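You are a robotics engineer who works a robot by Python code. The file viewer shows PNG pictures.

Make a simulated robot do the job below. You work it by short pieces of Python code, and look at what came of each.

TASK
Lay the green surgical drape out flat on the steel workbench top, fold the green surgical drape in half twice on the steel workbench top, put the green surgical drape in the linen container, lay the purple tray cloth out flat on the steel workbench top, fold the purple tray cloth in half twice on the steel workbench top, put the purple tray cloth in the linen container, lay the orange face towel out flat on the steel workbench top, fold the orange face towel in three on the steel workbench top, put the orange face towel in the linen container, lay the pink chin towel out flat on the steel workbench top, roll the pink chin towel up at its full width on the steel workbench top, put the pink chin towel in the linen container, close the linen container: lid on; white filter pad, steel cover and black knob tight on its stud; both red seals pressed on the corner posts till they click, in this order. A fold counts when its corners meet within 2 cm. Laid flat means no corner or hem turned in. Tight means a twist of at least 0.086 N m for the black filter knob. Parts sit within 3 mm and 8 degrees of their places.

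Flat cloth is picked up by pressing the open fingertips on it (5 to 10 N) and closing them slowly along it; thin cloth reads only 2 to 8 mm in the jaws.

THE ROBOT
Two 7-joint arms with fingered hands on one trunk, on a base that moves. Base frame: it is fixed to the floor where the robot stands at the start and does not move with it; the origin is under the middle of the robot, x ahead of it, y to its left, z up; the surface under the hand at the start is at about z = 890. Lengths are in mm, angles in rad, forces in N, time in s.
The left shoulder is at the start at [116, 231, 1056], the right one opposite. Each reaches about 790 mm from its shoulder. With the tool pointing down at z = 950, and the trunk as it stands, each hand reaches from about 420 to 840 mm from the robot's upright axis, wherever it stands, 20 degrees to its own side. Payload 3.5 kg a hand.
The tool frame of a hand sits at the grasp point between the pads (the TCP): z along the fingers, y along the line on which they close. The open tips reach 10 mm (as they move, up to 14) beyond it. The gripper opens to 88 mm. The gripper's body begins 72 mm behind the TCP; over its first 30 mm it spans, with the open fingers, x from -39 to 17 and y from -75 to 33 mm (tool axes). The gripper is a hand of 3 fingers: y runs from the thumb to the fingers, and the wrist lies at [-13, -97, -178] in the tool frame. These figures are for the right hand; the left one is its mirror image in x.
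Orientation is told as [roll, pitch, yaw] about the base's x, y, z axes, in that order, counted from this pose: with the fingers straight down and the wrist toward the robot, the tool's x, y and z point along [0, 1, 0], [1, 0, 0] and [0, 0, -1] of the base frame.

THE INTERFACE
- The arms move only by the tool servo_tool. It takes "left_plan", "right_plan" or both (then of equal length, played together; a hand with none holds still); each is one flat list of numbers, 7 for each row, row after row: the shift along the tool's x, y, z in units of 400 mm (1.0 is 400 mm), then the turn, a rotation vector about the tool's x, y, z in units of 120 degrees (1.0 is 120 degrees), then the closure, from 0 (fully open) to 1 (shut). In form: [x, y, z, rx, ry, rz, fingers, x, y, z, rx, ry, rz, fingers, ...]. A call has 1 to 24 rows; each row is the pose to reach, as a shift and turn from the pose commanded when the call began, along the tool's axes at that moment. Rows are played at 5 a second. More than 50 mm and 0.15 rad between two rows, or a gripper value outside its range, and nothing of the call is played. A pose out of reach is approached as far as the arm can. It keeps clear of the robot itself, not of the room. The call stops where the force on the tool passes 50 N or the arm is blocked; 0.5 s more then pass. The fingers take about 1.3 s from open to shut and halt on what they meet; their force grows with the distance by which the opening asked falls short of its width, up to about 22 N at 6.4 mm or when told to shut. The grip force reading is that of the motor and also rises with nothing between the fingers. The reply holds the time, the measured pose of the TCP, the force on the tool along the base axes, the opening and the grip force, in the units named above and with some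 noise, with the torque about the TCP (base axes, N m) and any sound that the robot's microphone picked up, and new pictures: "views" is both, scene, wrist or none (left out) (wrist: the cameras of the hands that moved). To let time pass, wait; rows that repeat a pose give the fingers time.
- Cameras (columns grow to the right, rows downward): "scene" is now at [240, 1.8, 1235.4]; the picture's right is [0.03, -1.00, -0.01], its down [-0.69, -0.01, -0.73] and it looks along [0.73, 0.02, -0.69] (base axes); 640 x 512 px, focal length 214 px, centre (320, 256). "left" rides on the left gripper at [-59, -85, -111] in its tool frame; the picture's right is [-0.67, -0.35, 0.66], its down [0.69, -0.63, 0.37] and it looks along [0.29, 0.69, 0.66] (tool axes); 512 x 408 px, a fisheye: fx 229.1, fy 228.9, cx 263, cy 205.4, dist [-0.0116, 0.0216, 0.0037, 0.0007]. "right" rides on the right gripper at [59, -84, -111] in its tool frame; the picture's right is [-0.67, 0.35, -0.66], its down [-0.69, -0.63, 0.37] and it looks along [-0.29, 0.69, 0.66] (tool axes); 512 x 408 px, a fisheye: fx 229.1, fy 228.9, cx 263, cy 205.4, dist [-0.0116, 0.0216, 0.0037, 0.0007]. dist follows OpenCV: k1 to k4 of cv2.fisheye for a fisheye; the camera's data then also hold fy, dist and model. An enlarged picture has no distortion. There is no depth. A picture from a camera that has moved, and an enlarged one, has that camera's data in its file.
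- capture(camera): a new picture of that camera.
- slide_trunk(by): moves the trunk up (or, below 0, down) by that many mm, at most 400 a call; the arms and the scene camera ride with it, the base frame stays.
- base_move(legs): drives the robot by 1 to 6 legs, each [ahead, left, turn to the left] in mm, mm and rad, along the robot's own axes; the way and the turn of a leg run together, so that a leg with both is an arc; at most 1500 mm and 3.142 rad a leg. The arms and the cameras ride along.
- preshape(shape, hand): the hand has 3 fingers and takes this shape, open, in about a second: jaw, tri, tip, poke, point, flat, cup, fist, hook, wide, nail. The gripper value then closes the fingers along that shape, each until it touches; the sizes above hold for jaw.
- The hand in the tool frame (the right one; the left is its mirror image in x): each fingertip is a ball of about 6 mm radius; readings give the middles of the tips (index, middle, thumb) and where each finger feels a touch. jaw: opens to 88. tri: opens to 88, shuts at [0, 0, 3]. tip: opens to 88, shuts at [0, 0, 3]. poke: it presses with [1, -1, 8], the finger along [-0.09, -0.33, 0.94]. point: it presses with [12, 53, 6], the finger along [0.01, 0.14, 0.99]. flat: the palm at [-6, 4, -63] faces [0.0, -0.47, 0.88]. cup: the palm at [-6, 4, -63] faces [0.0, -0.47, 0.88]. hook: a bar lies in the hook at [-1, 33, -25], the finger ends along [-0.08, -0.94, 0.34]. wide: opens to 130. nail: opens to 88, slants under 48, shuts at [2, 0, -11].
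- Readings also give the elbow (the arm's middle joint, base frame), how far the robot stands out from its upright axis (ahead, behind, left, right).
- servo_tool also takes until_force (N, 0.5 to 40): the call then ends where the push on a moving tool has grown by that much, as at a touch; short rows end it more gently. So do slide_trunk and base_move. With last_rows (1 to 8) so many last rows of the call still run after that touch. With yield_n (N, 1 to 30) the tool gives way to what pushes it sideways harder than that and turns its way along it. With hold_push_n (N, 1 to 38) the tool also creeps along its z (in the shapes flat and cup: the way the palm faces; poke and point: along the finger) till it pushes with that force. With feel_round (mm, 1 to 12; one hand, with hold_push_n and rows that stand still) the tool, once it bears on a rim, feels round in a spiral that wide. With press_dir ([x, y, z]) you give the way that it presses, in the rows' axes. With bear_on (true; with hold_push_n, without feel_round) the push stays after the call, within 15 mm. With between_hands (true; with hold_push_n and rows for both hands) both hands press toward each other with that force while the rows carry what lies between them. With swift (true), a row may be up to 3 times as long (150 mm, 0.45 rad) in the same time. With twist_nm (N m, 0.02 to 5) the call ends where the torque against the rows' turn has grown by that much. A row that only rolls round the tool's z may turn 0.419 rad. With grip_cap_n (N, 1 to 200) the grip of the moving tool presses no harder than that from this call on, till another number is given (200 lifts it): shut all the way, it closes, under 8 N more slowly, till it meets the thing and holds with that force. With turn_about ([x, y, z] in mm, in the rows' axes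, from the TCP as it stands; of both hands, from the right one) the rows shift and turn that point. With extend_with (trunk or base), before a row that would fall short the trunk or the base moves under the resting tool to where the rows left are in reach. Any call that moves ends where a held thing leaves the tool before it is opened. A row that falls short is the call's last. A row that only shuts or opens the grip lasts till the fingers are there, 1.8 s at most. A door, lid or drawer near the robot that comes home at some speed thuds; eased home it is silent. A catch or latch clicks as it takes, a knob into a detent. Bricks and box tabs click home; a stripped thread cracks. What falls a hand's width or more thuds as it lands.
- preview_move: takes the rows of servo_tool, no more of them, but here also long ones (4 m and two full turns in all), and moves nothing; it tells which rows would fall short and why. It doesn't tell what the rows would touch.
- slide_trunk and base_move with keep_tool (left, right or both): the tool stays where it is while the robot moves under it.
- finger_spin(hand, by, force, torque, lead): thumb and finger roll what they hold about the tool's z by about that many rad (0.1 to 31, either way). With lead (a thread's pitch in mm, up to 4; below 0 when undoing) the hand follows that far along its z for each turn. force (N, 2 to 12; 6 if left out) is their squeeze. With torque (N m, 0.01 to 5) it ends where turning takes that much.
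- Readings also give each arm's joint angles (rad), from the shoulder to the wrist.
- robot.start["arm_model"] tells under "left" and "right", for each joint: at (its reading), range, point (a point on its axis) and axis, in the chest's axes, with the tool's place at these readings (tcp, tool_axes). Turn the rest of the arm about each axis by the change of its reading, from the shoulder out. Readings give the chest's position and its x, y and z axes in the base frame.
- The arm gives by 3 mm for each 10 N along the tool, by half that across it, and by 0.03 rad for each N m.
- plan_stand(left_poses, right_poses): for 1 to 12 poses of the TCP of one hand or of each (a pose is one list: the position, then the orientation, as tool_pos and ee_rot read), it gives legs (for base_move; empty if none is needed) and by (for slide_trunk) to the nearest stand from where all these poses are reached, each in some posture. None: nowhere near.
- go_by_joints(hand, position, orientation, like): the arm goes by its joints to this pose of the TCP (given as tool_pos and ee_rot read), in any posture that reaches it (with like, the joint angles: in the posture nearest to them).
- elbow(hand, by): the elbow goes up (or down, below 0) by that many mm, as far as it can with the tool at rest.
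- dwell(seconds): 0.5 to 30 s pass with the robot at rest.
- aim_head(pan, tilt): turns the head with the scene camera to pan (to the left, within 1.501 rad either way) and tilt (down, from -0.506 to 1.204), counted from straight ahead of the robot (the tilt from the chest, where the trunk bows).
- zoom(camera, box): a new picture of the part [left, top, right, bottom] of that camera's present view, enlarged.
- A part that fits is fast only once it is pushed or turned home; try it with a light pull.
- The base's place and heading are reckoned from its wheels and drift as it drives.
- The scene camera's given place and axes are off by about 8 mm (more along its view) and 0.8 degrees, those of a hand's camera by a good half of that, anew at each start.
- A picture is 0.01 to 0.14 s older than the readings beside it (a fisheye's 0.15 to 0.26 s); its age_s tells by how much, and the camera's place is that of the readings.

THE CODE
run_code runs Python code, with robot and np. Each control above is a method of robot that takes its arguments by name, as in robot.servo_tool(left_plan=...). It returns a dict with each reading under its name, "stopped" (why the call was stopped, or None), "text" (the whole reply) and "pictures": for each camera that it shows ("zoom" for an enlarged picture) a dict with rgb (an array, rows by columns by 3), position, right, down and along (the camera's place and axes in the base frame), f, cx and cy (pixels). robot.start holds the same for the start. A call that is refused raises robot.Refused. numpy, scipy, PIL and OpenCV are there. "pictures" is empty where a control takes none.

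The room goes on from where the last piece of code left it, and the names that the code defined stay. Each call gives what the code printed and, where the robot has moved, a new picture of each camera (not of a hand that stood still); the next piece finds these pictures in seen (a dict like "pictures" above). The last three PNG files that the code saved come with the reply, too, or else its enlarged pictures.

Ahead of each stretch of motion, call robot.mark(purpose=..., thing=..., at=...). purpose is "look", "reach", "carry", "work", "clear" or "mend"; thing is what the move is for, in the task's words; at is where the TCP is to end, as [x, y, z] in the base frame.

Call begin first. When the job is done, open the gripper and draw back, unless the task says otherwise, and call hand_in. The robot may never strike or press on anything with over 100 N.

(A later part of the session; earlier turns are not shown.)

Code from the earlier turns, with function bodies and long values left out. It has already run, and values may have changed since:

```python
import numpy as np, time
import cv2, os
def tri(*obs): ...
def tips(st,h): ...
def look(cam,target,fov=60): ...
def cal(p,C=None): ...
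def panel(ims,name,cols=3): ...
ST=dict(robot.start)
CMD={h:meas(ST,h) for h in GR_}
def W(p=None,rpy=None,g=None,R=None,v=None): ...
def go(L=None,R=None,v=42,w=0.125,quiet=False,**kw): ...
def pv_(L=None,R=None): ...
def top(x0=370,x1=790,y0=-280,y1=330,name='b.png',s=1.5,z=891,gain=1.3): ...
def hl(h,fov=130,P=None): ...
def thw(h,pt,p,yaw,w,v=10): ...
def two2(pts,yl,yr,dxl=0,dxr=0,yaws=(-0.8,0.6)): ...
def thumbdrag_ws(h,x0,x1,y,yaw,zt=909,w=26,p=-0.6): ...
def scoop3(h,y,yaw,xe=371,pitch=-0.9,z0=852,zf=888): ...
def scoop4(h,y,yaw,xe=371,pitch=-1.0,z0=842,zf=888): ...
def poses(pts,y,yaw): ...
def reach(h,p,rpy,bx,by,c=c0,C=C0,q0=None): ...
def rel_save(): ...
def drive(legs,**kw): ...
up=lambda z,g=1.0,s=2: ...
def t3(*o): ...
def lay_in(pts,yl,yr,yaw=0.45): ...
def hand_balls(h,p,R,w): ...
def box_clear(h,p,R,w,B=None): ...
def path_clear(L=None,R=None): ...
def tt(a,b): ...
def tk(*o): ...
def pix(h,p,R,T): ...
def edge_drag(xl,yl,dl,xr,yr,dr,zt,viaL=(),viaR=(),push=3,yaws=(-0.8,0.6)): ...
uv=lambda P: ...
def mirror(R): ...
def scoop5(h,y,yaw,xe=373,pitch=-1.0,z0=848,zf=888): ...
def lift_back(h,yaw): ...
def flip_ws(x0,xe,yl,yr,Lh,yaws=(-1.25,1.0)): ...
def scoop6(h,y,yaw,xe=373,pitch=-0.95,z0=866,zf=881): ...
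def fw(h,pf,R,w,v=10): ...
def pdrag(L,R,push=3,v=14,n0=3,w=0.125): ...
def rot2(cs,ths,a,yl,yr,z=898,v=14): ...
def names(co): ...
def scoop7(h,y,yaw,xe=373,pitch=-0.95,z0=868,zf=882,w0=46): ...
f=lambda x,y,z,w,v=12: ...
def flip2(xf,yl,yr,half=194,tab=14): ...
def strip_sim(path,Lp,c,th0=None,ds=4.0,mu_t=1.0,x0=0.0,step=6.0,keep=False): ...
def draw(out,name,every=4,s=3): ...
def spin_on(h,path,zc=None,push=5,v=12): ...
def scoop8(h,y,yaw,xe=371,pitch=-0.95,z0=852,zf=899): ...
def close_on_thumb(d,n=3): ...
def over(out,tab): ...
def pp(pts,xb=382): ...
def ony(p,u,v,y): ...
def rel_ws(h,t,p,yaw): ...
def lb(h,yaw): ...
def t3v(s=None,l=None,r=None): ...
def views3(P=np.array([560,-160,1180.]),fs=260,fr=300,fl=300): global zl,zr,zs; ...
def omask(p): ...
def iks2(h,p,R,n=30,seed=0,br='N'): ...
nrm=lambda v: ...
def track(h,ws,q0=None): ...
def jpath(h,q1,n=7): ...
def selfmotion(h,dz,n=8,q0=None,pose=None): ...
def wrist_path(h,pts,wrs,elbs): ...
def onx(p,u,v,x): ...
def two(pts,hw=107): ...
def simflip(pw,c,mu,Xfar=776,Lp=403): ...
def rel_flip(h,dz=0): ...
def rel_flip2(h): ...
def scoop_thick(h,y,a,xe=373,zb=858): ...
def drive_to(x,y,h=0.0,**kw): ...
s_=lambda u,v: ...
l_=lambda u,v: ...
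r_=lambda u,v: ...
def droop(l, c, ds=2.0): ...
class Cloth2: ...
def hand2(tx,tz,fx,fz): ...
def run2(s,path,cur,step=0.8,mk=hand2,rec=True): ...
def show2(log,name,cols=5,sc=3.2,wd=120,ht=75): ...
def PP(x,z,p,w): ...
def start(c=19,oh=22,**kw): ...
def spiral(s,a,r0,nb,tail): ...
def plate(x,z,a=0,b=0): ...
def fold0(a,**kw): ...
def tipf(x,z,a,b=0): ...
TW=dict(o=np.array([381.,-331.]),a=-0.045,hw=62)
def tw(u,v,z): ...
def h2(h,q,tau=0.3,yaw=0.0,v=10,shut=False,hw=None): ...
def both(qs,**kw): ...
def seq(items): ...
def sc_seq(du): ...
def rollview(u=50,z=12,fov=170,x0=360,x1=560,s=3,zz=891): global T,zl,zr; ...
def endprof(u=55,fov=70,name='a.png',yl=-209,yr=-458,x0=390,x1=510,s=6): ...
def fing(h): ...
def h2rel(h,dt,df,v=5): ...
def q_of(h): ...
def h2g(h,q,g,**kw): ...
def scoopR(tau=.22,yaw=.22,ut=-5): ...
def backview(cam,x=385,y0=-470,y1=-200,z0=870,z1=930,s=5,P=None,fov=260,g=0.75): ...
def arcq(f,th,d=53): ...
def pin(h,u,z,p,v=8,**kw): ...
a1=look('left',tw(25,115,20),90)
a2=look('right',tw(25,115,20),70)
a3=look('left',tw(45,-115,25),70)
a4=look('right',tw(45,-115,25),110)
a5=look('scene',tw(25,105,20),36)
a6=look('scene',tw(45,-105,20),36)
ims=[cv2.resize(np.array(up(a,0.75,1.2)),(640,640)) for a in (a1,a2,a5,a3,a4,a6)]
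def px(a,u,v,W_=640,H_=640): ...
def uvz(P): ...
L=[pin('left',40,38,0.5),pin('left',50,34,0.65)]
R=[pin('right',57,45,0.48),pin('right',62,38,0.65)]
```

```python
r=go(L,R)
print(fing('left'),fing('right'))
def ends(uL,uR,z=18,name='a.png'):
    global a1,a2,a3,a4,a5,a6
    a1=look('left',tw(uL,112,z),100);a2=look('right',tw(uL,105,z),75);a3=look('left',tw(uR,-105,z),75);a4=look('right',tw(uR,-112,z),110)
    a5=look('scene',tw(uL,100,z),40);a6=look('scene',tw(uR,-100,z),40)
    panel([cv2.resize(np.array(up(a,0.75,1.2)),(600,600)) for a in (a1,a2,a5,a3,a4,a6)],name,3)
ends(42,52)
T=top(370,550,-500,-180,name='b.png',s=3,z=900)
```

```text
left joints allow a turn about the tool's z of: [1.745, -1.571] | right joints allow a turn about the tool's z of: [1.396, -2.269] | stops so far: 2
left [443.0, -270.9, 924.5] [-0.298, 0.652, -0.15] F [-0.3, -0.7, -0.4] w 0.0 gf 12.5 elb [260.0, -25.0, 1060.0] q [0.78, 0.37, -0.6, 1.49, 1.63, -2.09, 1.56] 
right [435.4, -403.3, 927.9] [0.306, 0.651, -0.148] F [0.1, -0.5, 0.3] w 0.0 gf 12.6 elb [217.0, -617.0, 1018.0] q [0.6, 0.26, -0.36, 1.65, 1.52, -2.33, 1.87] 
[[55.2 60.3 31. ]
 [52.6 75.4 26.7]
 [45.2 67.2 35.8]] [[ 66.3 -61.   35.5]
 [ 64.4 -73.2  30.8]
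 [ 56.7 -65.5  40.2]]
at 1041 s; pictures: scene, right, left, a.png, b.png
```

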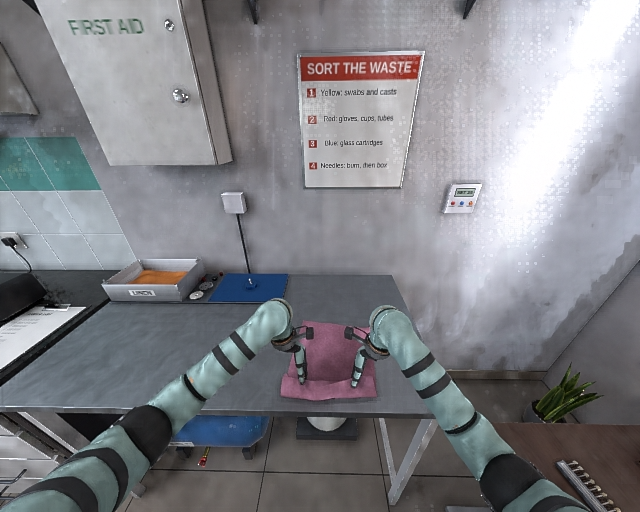

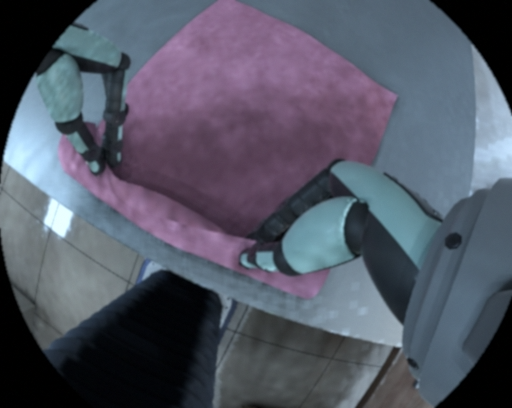

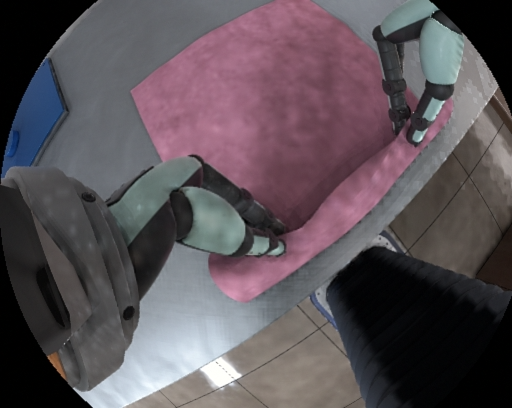

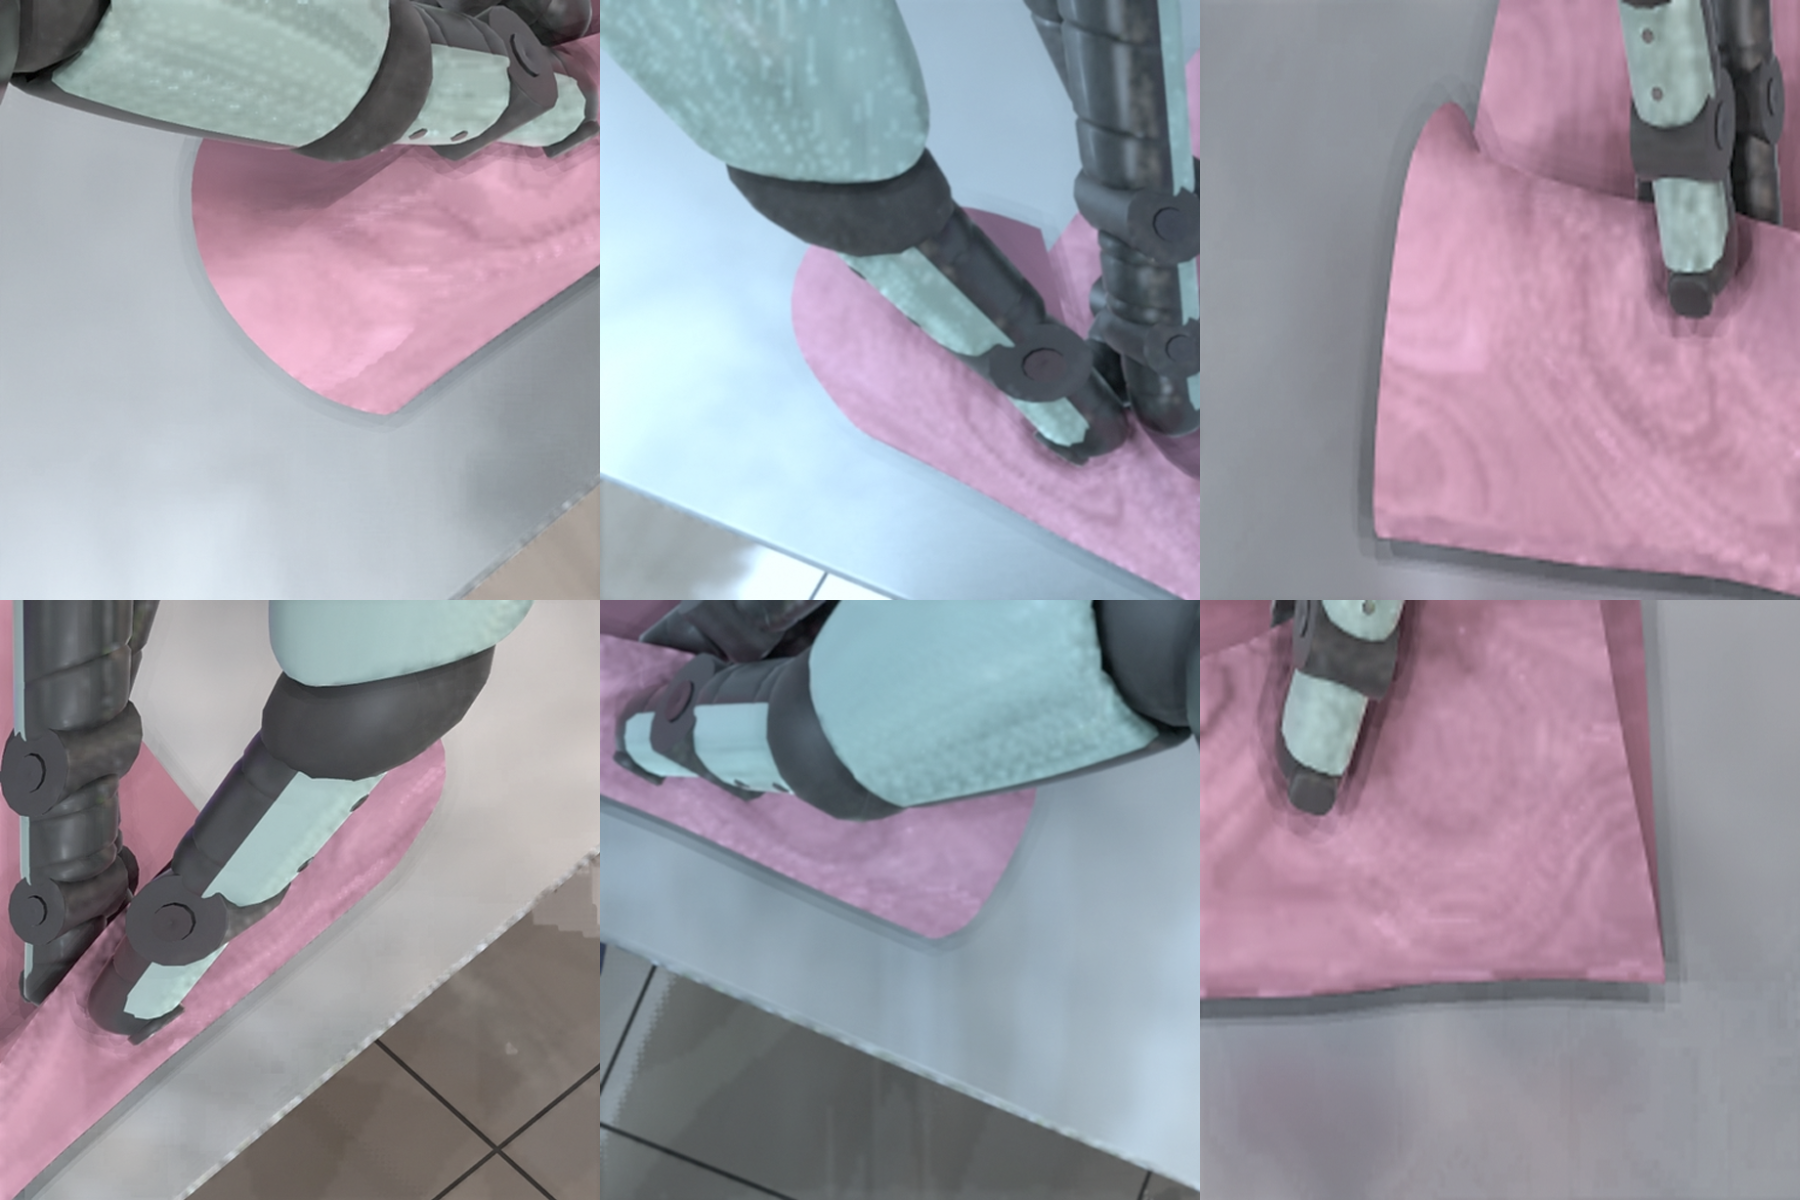

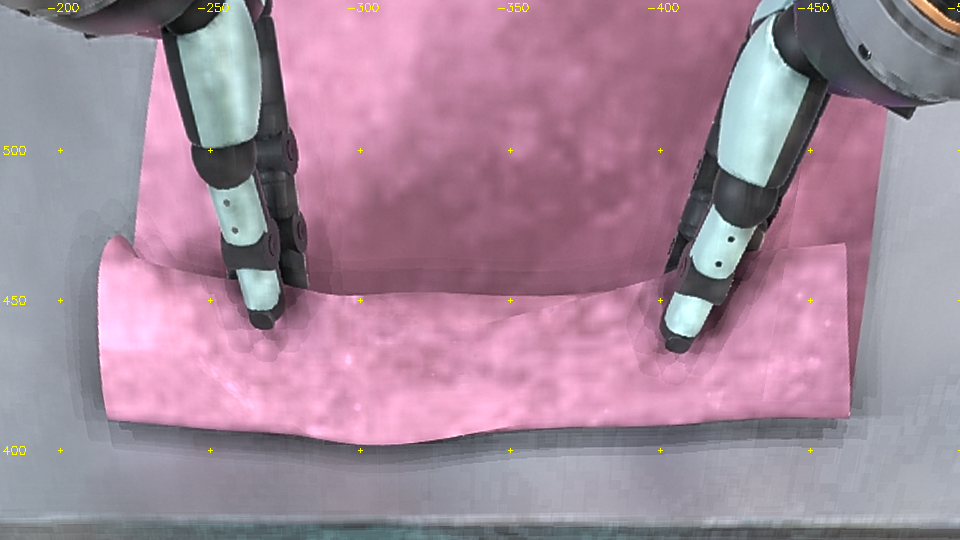

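```python
t_=tri(px(a5,250,100,600,600),px(a2,448,237,600,600));print(t_,uvz(t_[0]))
L=[pin('left',60,31,0.65,v=6),pin('left',67,24,0.65,v=6)]
R=[pin('right',63,32,0.65,v=6),pin('right',59,25,0.65,v=6)]
r=go(L,R)
print(fing('left'),fing('right'))
ends(55,55,z=15)
T=top(370,550,-500,-180,name='b.png',s=3,z=900)
```

```text
(array([ 469.4, -221.6,  896.1]), [4.9, 4.9]) [ 70.9 119.9   7.1]
left joints allow a turn about the tool's z of: [1.571, -1.396] | right joints allow a turn about the tool's z of: [1.396, -2.269] | stops so far: 2
left [460.0, -273.5, 912.9] [-0.298, 0.65, -0.15] F [0.8, 0.3, -0.5] w 0.0 gf 12.9 elb [267.0, -42.0, 1064.0] q [0.81, 0.33, -0.59, 1.38, 1.57, -2.03, 1.47] 
right [432.3, -403.4, 914.6] [0.305, 0.648, -0.147] F [-0.3, 0.3, 1.4] w 0.0 gf 13.3 elb [212.0, -615.0, 1014.0] q [0.58, 0.25, -0.37, 1.64, 1.47, -2.28, 1.82] 
[[72.4 60.3 19.4]
 [69.8 75.4 15.1]
 [62.4 67.2 24.1]] [[ 63.3 -61.6  22.2]
 [ 61.4 -73.8  17.5]
 [ 53.6 -66.1  26.9]]
at 1043 s; pictures: scene, right, left, a.png, b.png
```

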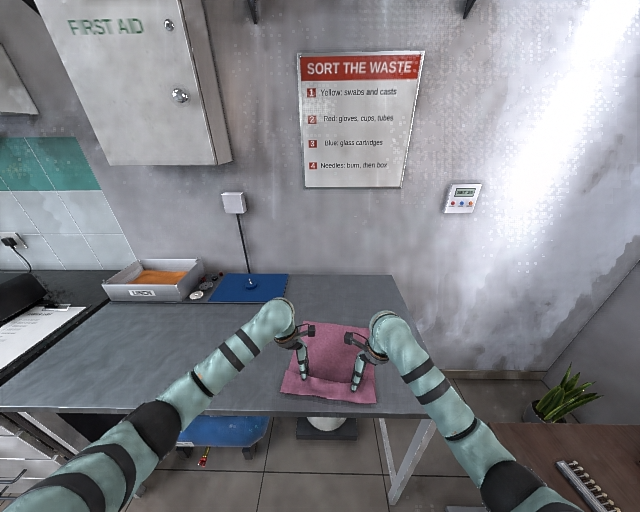

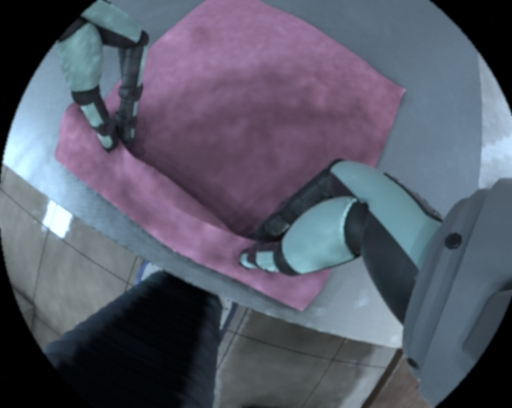

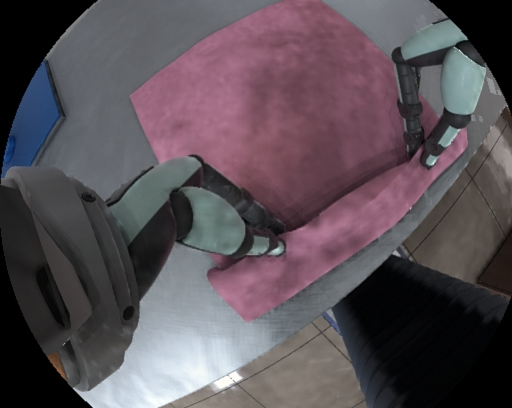

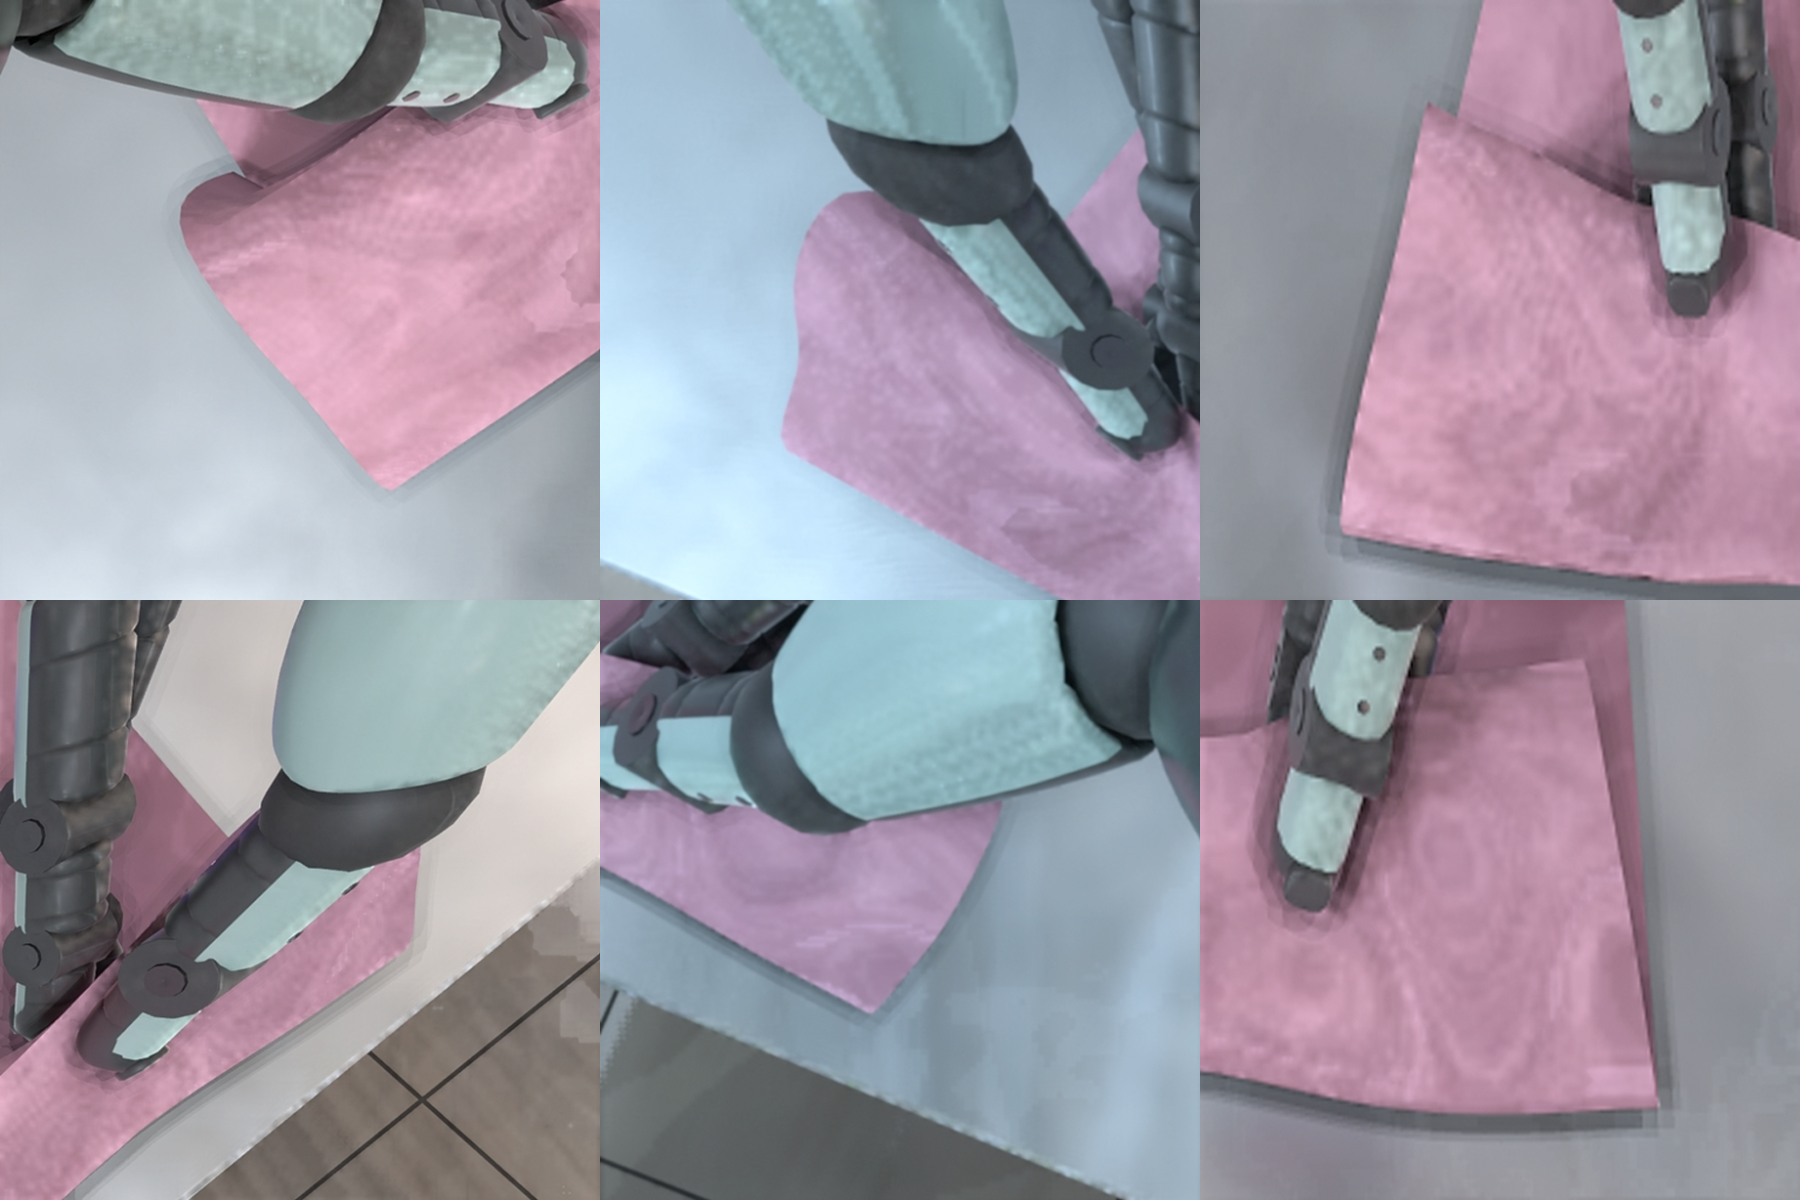

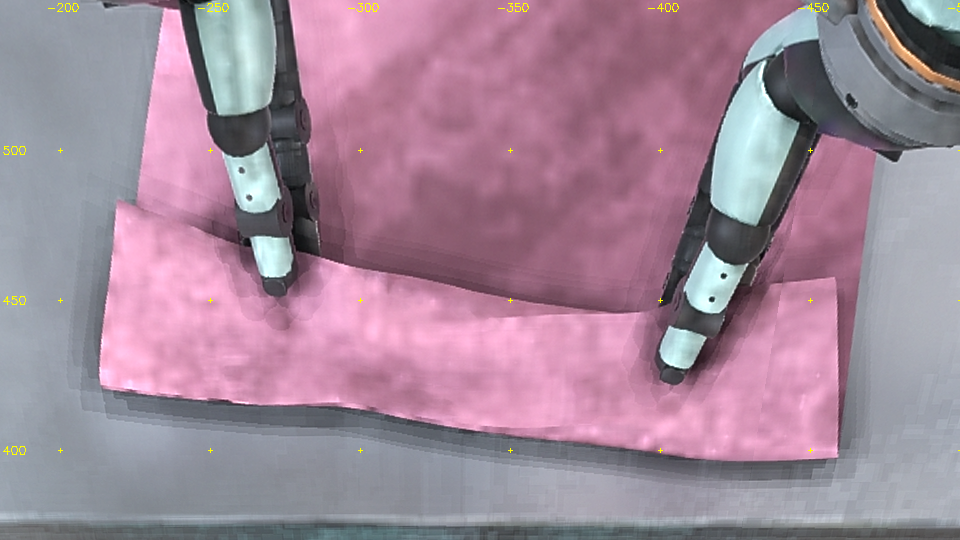

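```python
L=[pin('left',55,24,0.6,v=5)]
R=[pin('right',56,24,0.6,v=5)]
r=go(L,R)
print(fing('left'),fing('right'))
ends(50,50,z=15)
T=top(370,720,-520,-180,name='b.png',s=2.5,z=900)
```

```text
left joints allow a turn about the tool's z of: [1.745, -1.571] | right joints allow a turn about the tool's z of: [1.396, -2.443] | stops so far: 2
left [447.0, -272.7, 914.3] [-0.295, 0.603, -0.148] F [-0.4, -0.9, 0.0] w 0.0 gf 13.3 elb [252.0, -28.0, 1053.0] q [0.76, 0.36, -0.6, 1.49, 1.54, -2.02, 1.5] 
right [429.9, -404.4, 913.8] [0.31, 0.603, -0.148] F [-0.2, -0.7, -0.2] w 0.0 gf 13.2 elb [205.0, -614.0, 1005.0] q [0.55, 0.25, -0.38, 1.69, 1.41, -2.26, 1.8] 
[[59.6 59.1 20.9]
 [57.3 74.2 16.5]
 [49.4 66.  25.2]] [[ 61.2 -62.9  21.5]
 [ 59.5 -75.1  16.6]
 [ 51.4 -67.4  25.7]]
at 1044 s; pictures: scene, left, a.png, b.png
```

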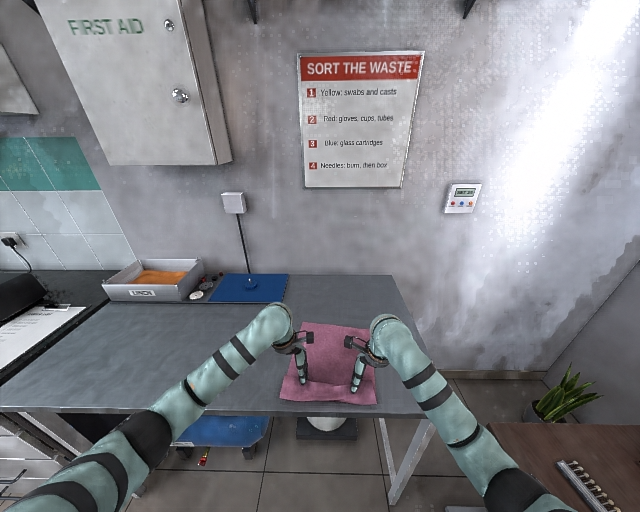

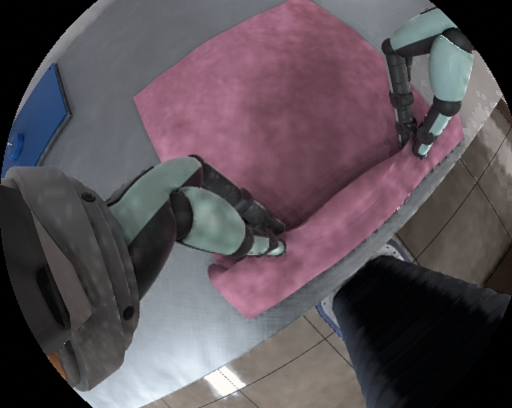

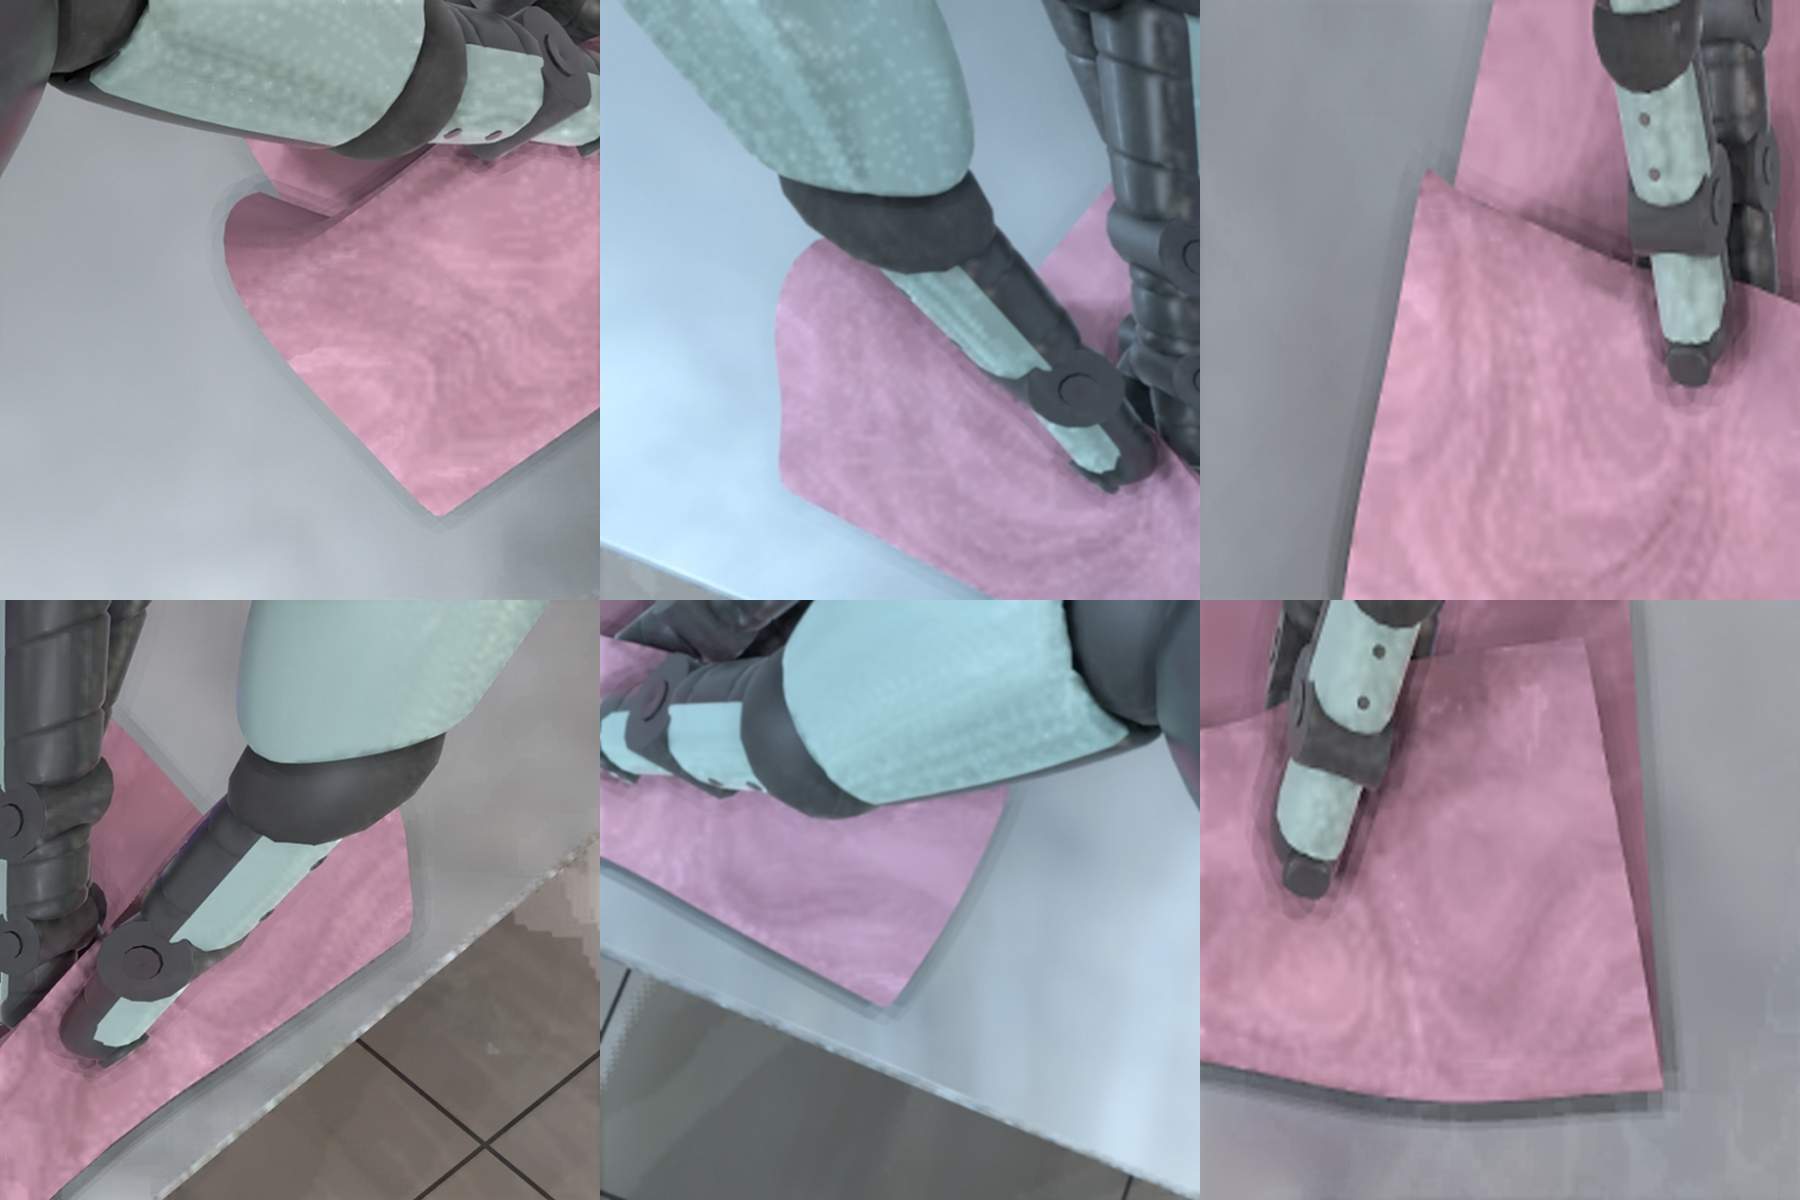

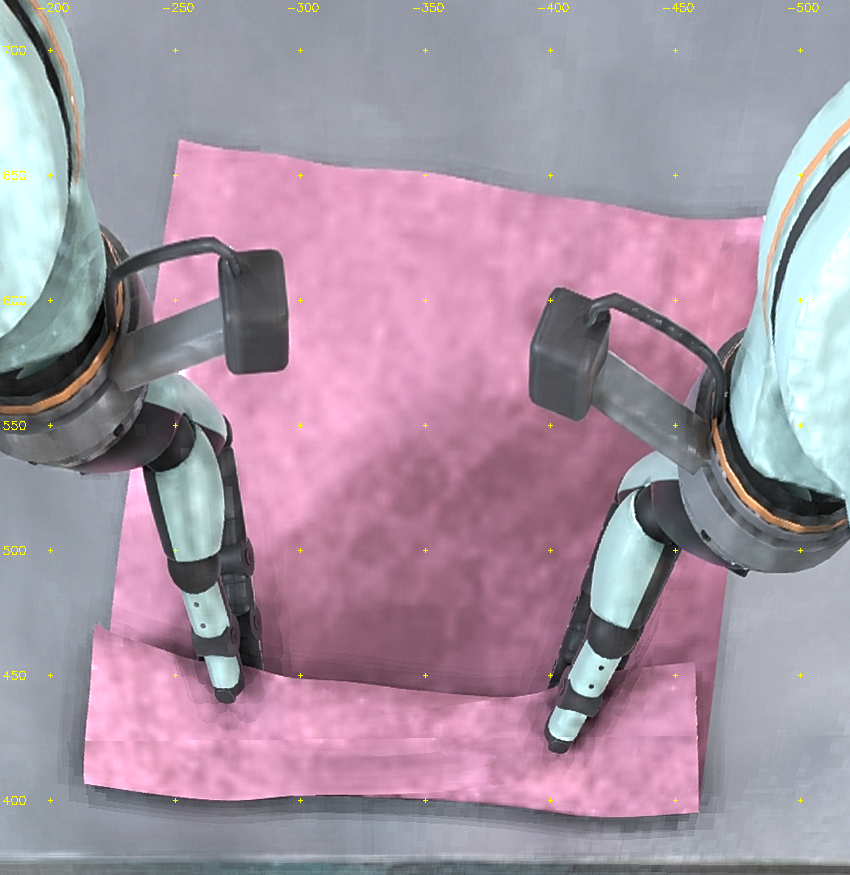

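```python
T=top(370,720,-520,-180,name='b.png',s=2.5,z=891)
for o in [(px(a5,226,170,600,600),px(a1,235,200,600,600)),(px(a6,386,38,600,600),px(a3,402,212,600,600))]:
    t_=tri(*o);print(t_,uvz(t_[0]))
t_=tri(px(a1,440,516,600,600),px(a2,183,487,600,600));print(t_,uvz(t_[0]))
t_=tri(px(a6,463,488,600,600),px(a4,290,407,600,600),px(a3,412,330,600,600));print(t_,uvz(t_[0]))
```

```text
(array([ 465.3, -220.7,  906. ]), [1.5, 1.5]) [ 66.7 120.2  17. ]
(array([ 423.4, -444.2,  943. ]), [6.8, 6.8]) [  59.5 -107.1   54. ]
(array([ 407.9, -213.5,  897.8]), [1.1, 1.1]) [  8.9 118.5   8.8]
(array([ 393.9, -459. ,  905.6]), [1.5, 1.0, 2.5]) [  32.7 -126.3   16.6]
at 1044 s; pictures: b.png
```

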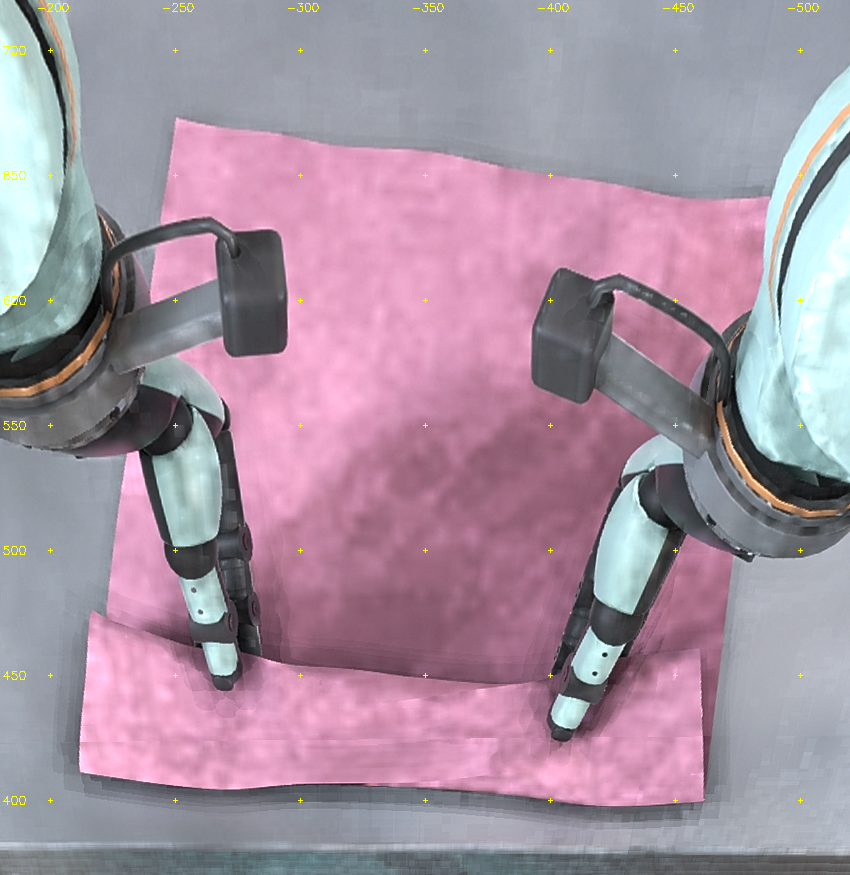

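```python
L=[h2('left',q,v=v_) for q,v_ in (([53,23,71,18],6),([58,22,84,18],7),([44,35,80,18],12),([0,33,76,17],16),([-2,18,76,11.5],6))]
R=[h2('right',q,v=v_) for q,v_ in (([57,24,75,18],6),([67,23,91,18],7),([52,41,86,18],12),([4,40,79,17],16),([2,20,80,11.5],6))]
L[-1]['g']=L[-2]['g'];R[-1]['g']=R[-2]['g']
r=go(L,R)
print(fing('left'),fing('right'))
ends(45,50,z=15)
T=top(370,560,-520,-180,name='b.png',s=3,z=900)
```

```text
left joints allow a turn about the tool's z of: [4.887, -1.047] | right joints allow a turn about the tool's z of: [0.698, -5.236] | stops so far: 2
left [429.3, -268.0, 907.1] [-0.293, 0.08, -0.156] F [-1.2, 0.3, 3.7] w 62.7 gf 0.1 elb [170.0, 12.0, 1005.0] q [0.44, 0.44, -0.62, 1.94, 0.9, -1.6, 1.31] 
right [413.7, -401.0, 907.3] [0.303, 0.11, -0.155] F [0.7, -0.2, 0.9] w 64.5 gf 0.1 elb [138.0, -645.0, 978.0] q [0.32, 0.33, -0.58, 2.04, 0.74, -1.83, 1.63] 
[[75.8 62.1 13.5]
 [76.  75.2  9.4]
 [-1.3 67.3 19.6]] [[ 82.4 -60.4  12.9]
 [ 81.3 -73.3   8.1]
 [  3.9 -66.6  21.2]]
at 1048 s; pictures: scene, right, left, a.png, b.png
```

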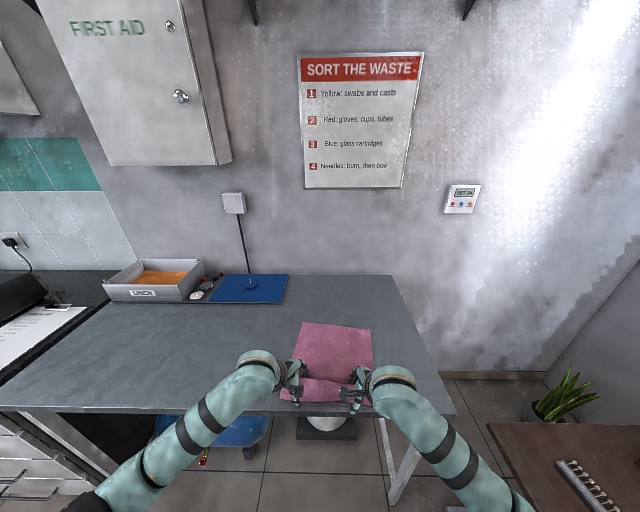

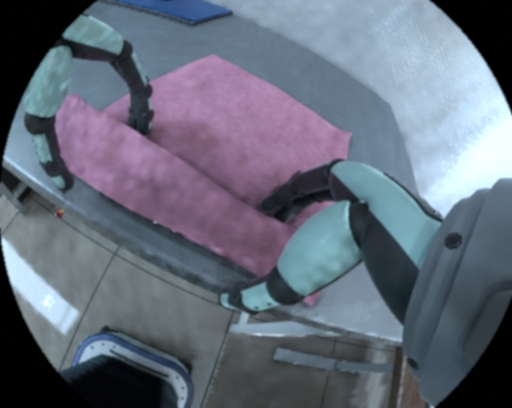

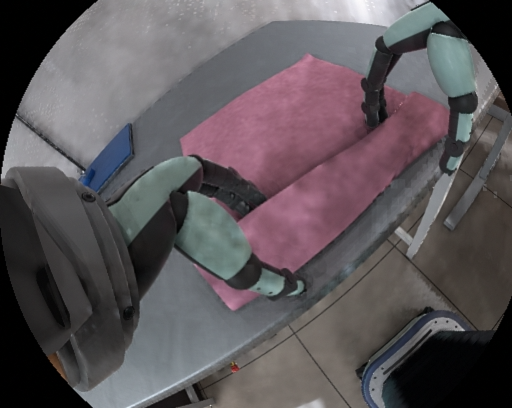

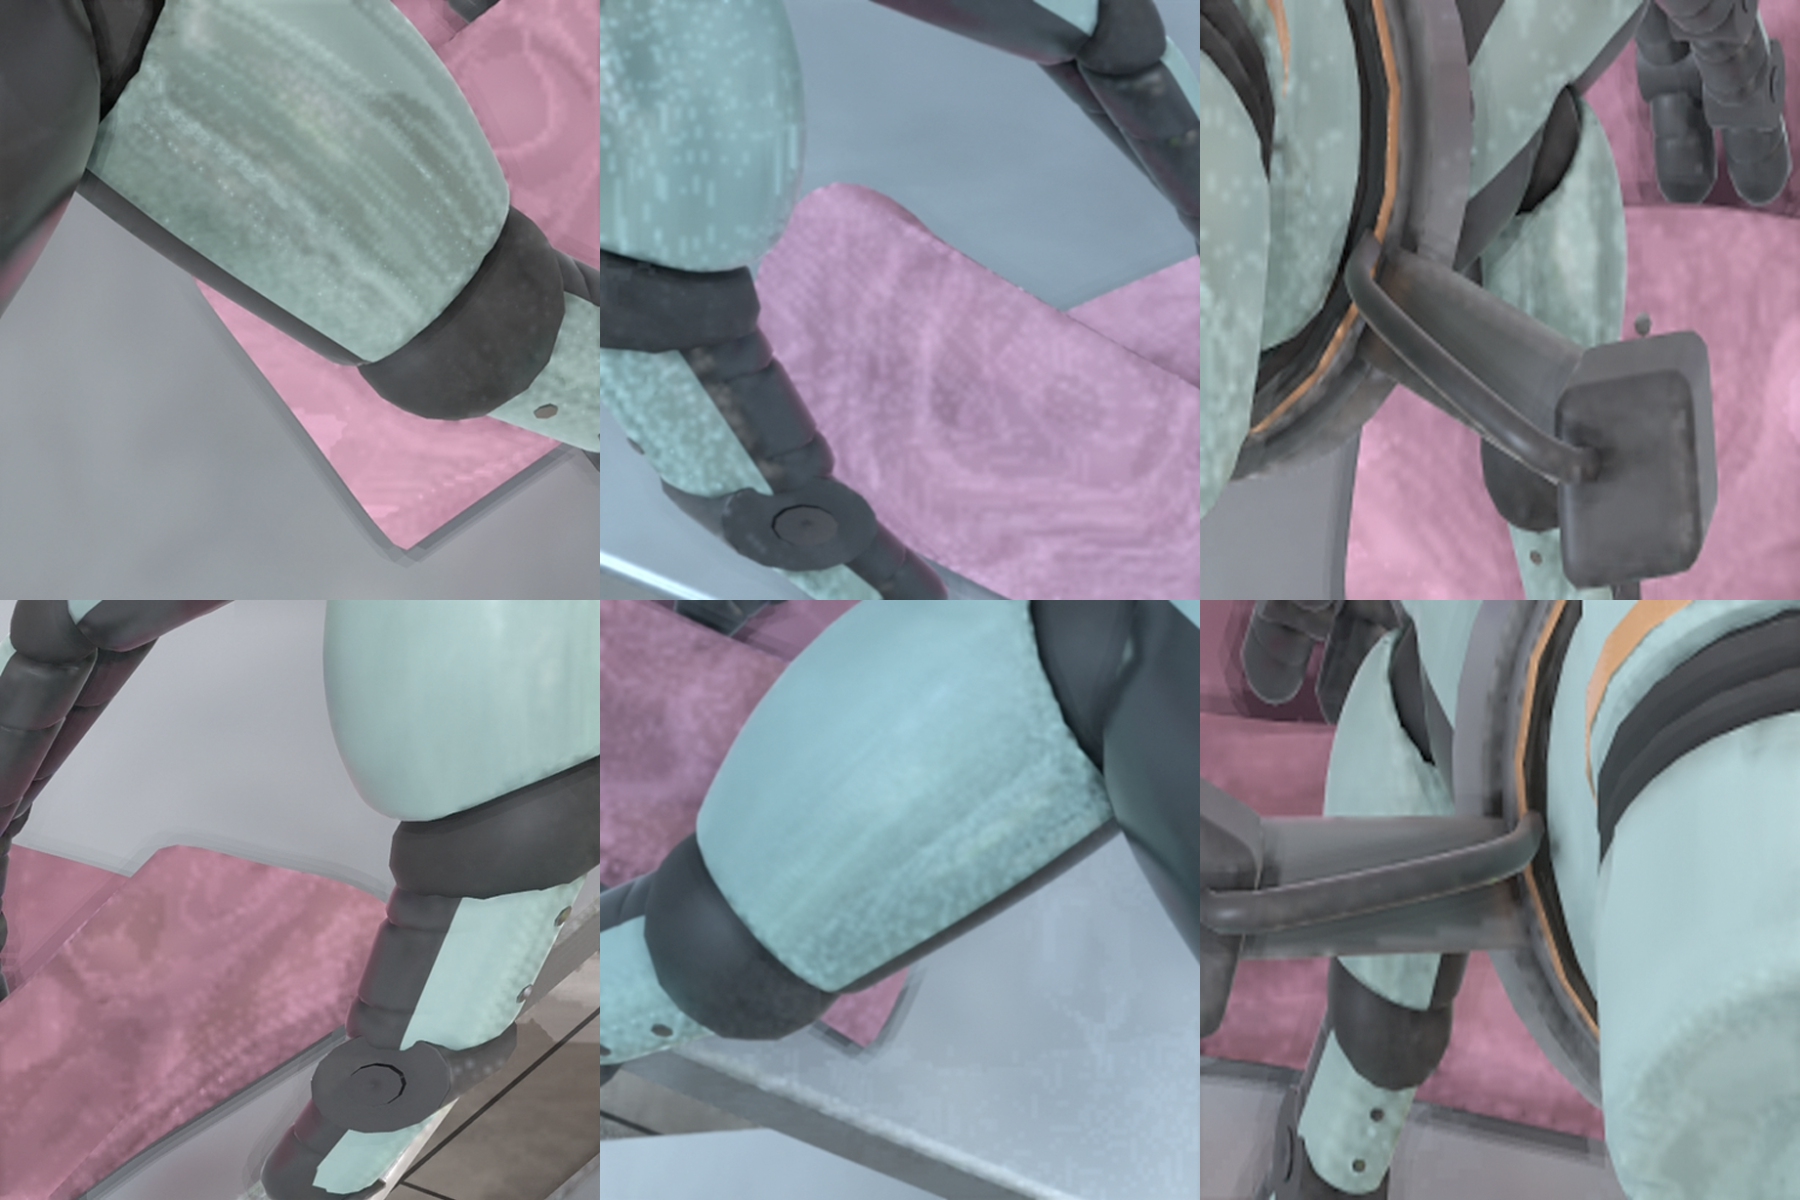

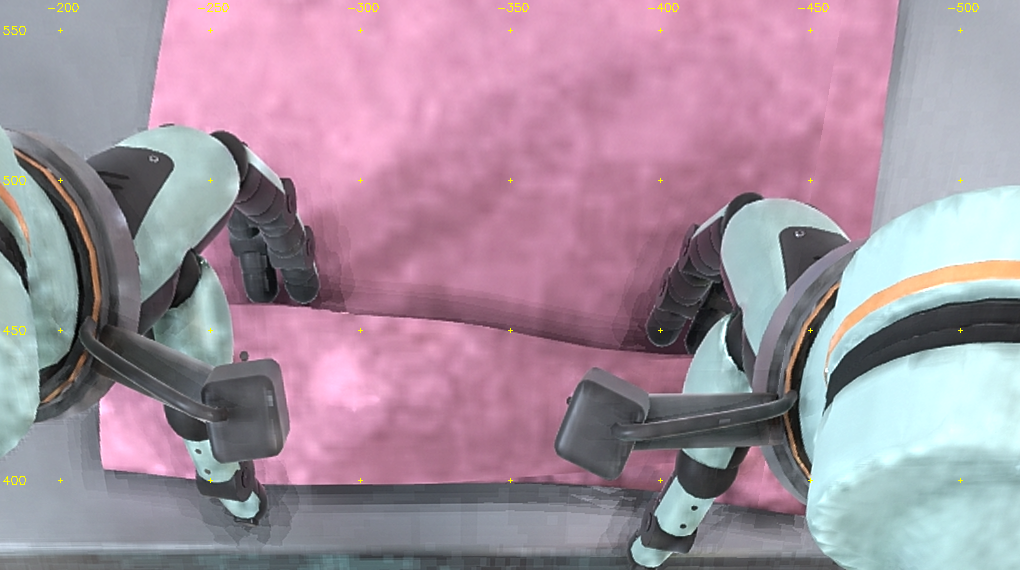

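```python
du=np.array([np.cos(TW['a']),np.sin(TW['a']),0]);ex=np.array([1.,0,0])
robot.mark(purpose='work',thing='pink chin towel',at=[380,-332,907])
pL,RL=CMD['left'];pR,RR=CMD['right']
r=go([W(pL-2*ex,R=RL,v=4),W(pL-44*ex,R=RL,v=9)],[W(pR-2*ex-[0,0,1],R=RR,v=4),W(pR-37*ex-[0,0,1],R=RR,v=9)]);print(tips(ST,'left').round(1),tips(ST,'right').round(1))
T=top(320,700,-520,-180,name='b.png',s=2.5,z=893)
zl=look('left',[385,-335,900],260);zr=look('right',[385,-335,900],260)
panel([up(zl,0.8,1.6),up(zr,0.8,1.6)],'a.png',2)
```

```text
left joints allow a turn about the tool's z of: [5.061, -0.873] | right joints allow a turn about the tool's z of: [0.524, -5.411] | stops so far: 2
left [385.1, -269.5, 906.7] [-0.293, 0.079, -0.156] F [0.4, -0.6, 4.7] w 63.5 gf 0.0 elb [142.0, 19.0, 992.0] q [0.34, 0.45, -0.65, 2.09, 0.85, -1.66, 1.38] {'left_touch': [None, [11.8, 38.3, 9.4], None]}
right [375.9, -400.3, 907.8] [0.306, 0.104, -0.156] F [1.2, -0.1, 4.7] w 64.4 gf 0.1 elb [109.0, -646.0, 971.0] q [0.23, 0.34, -0.61, 2.15, 0.7, -1.87, 1.66] {'right_touch': [None, [-13.1, 38.9, 10.6], None]}
[[ 421.2 -281.   902.1]
 [ 424.7 -268.4  898.2]
 [ 345.9 -264.   908.2]] [[ 415.4 -400.9  902.6]
 [ 412.4 -413.5  897.8]
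 [ 336.8 -394.9  910.4]]
at 1050 s; pictures: scene, right, left, b.png, a.png
```

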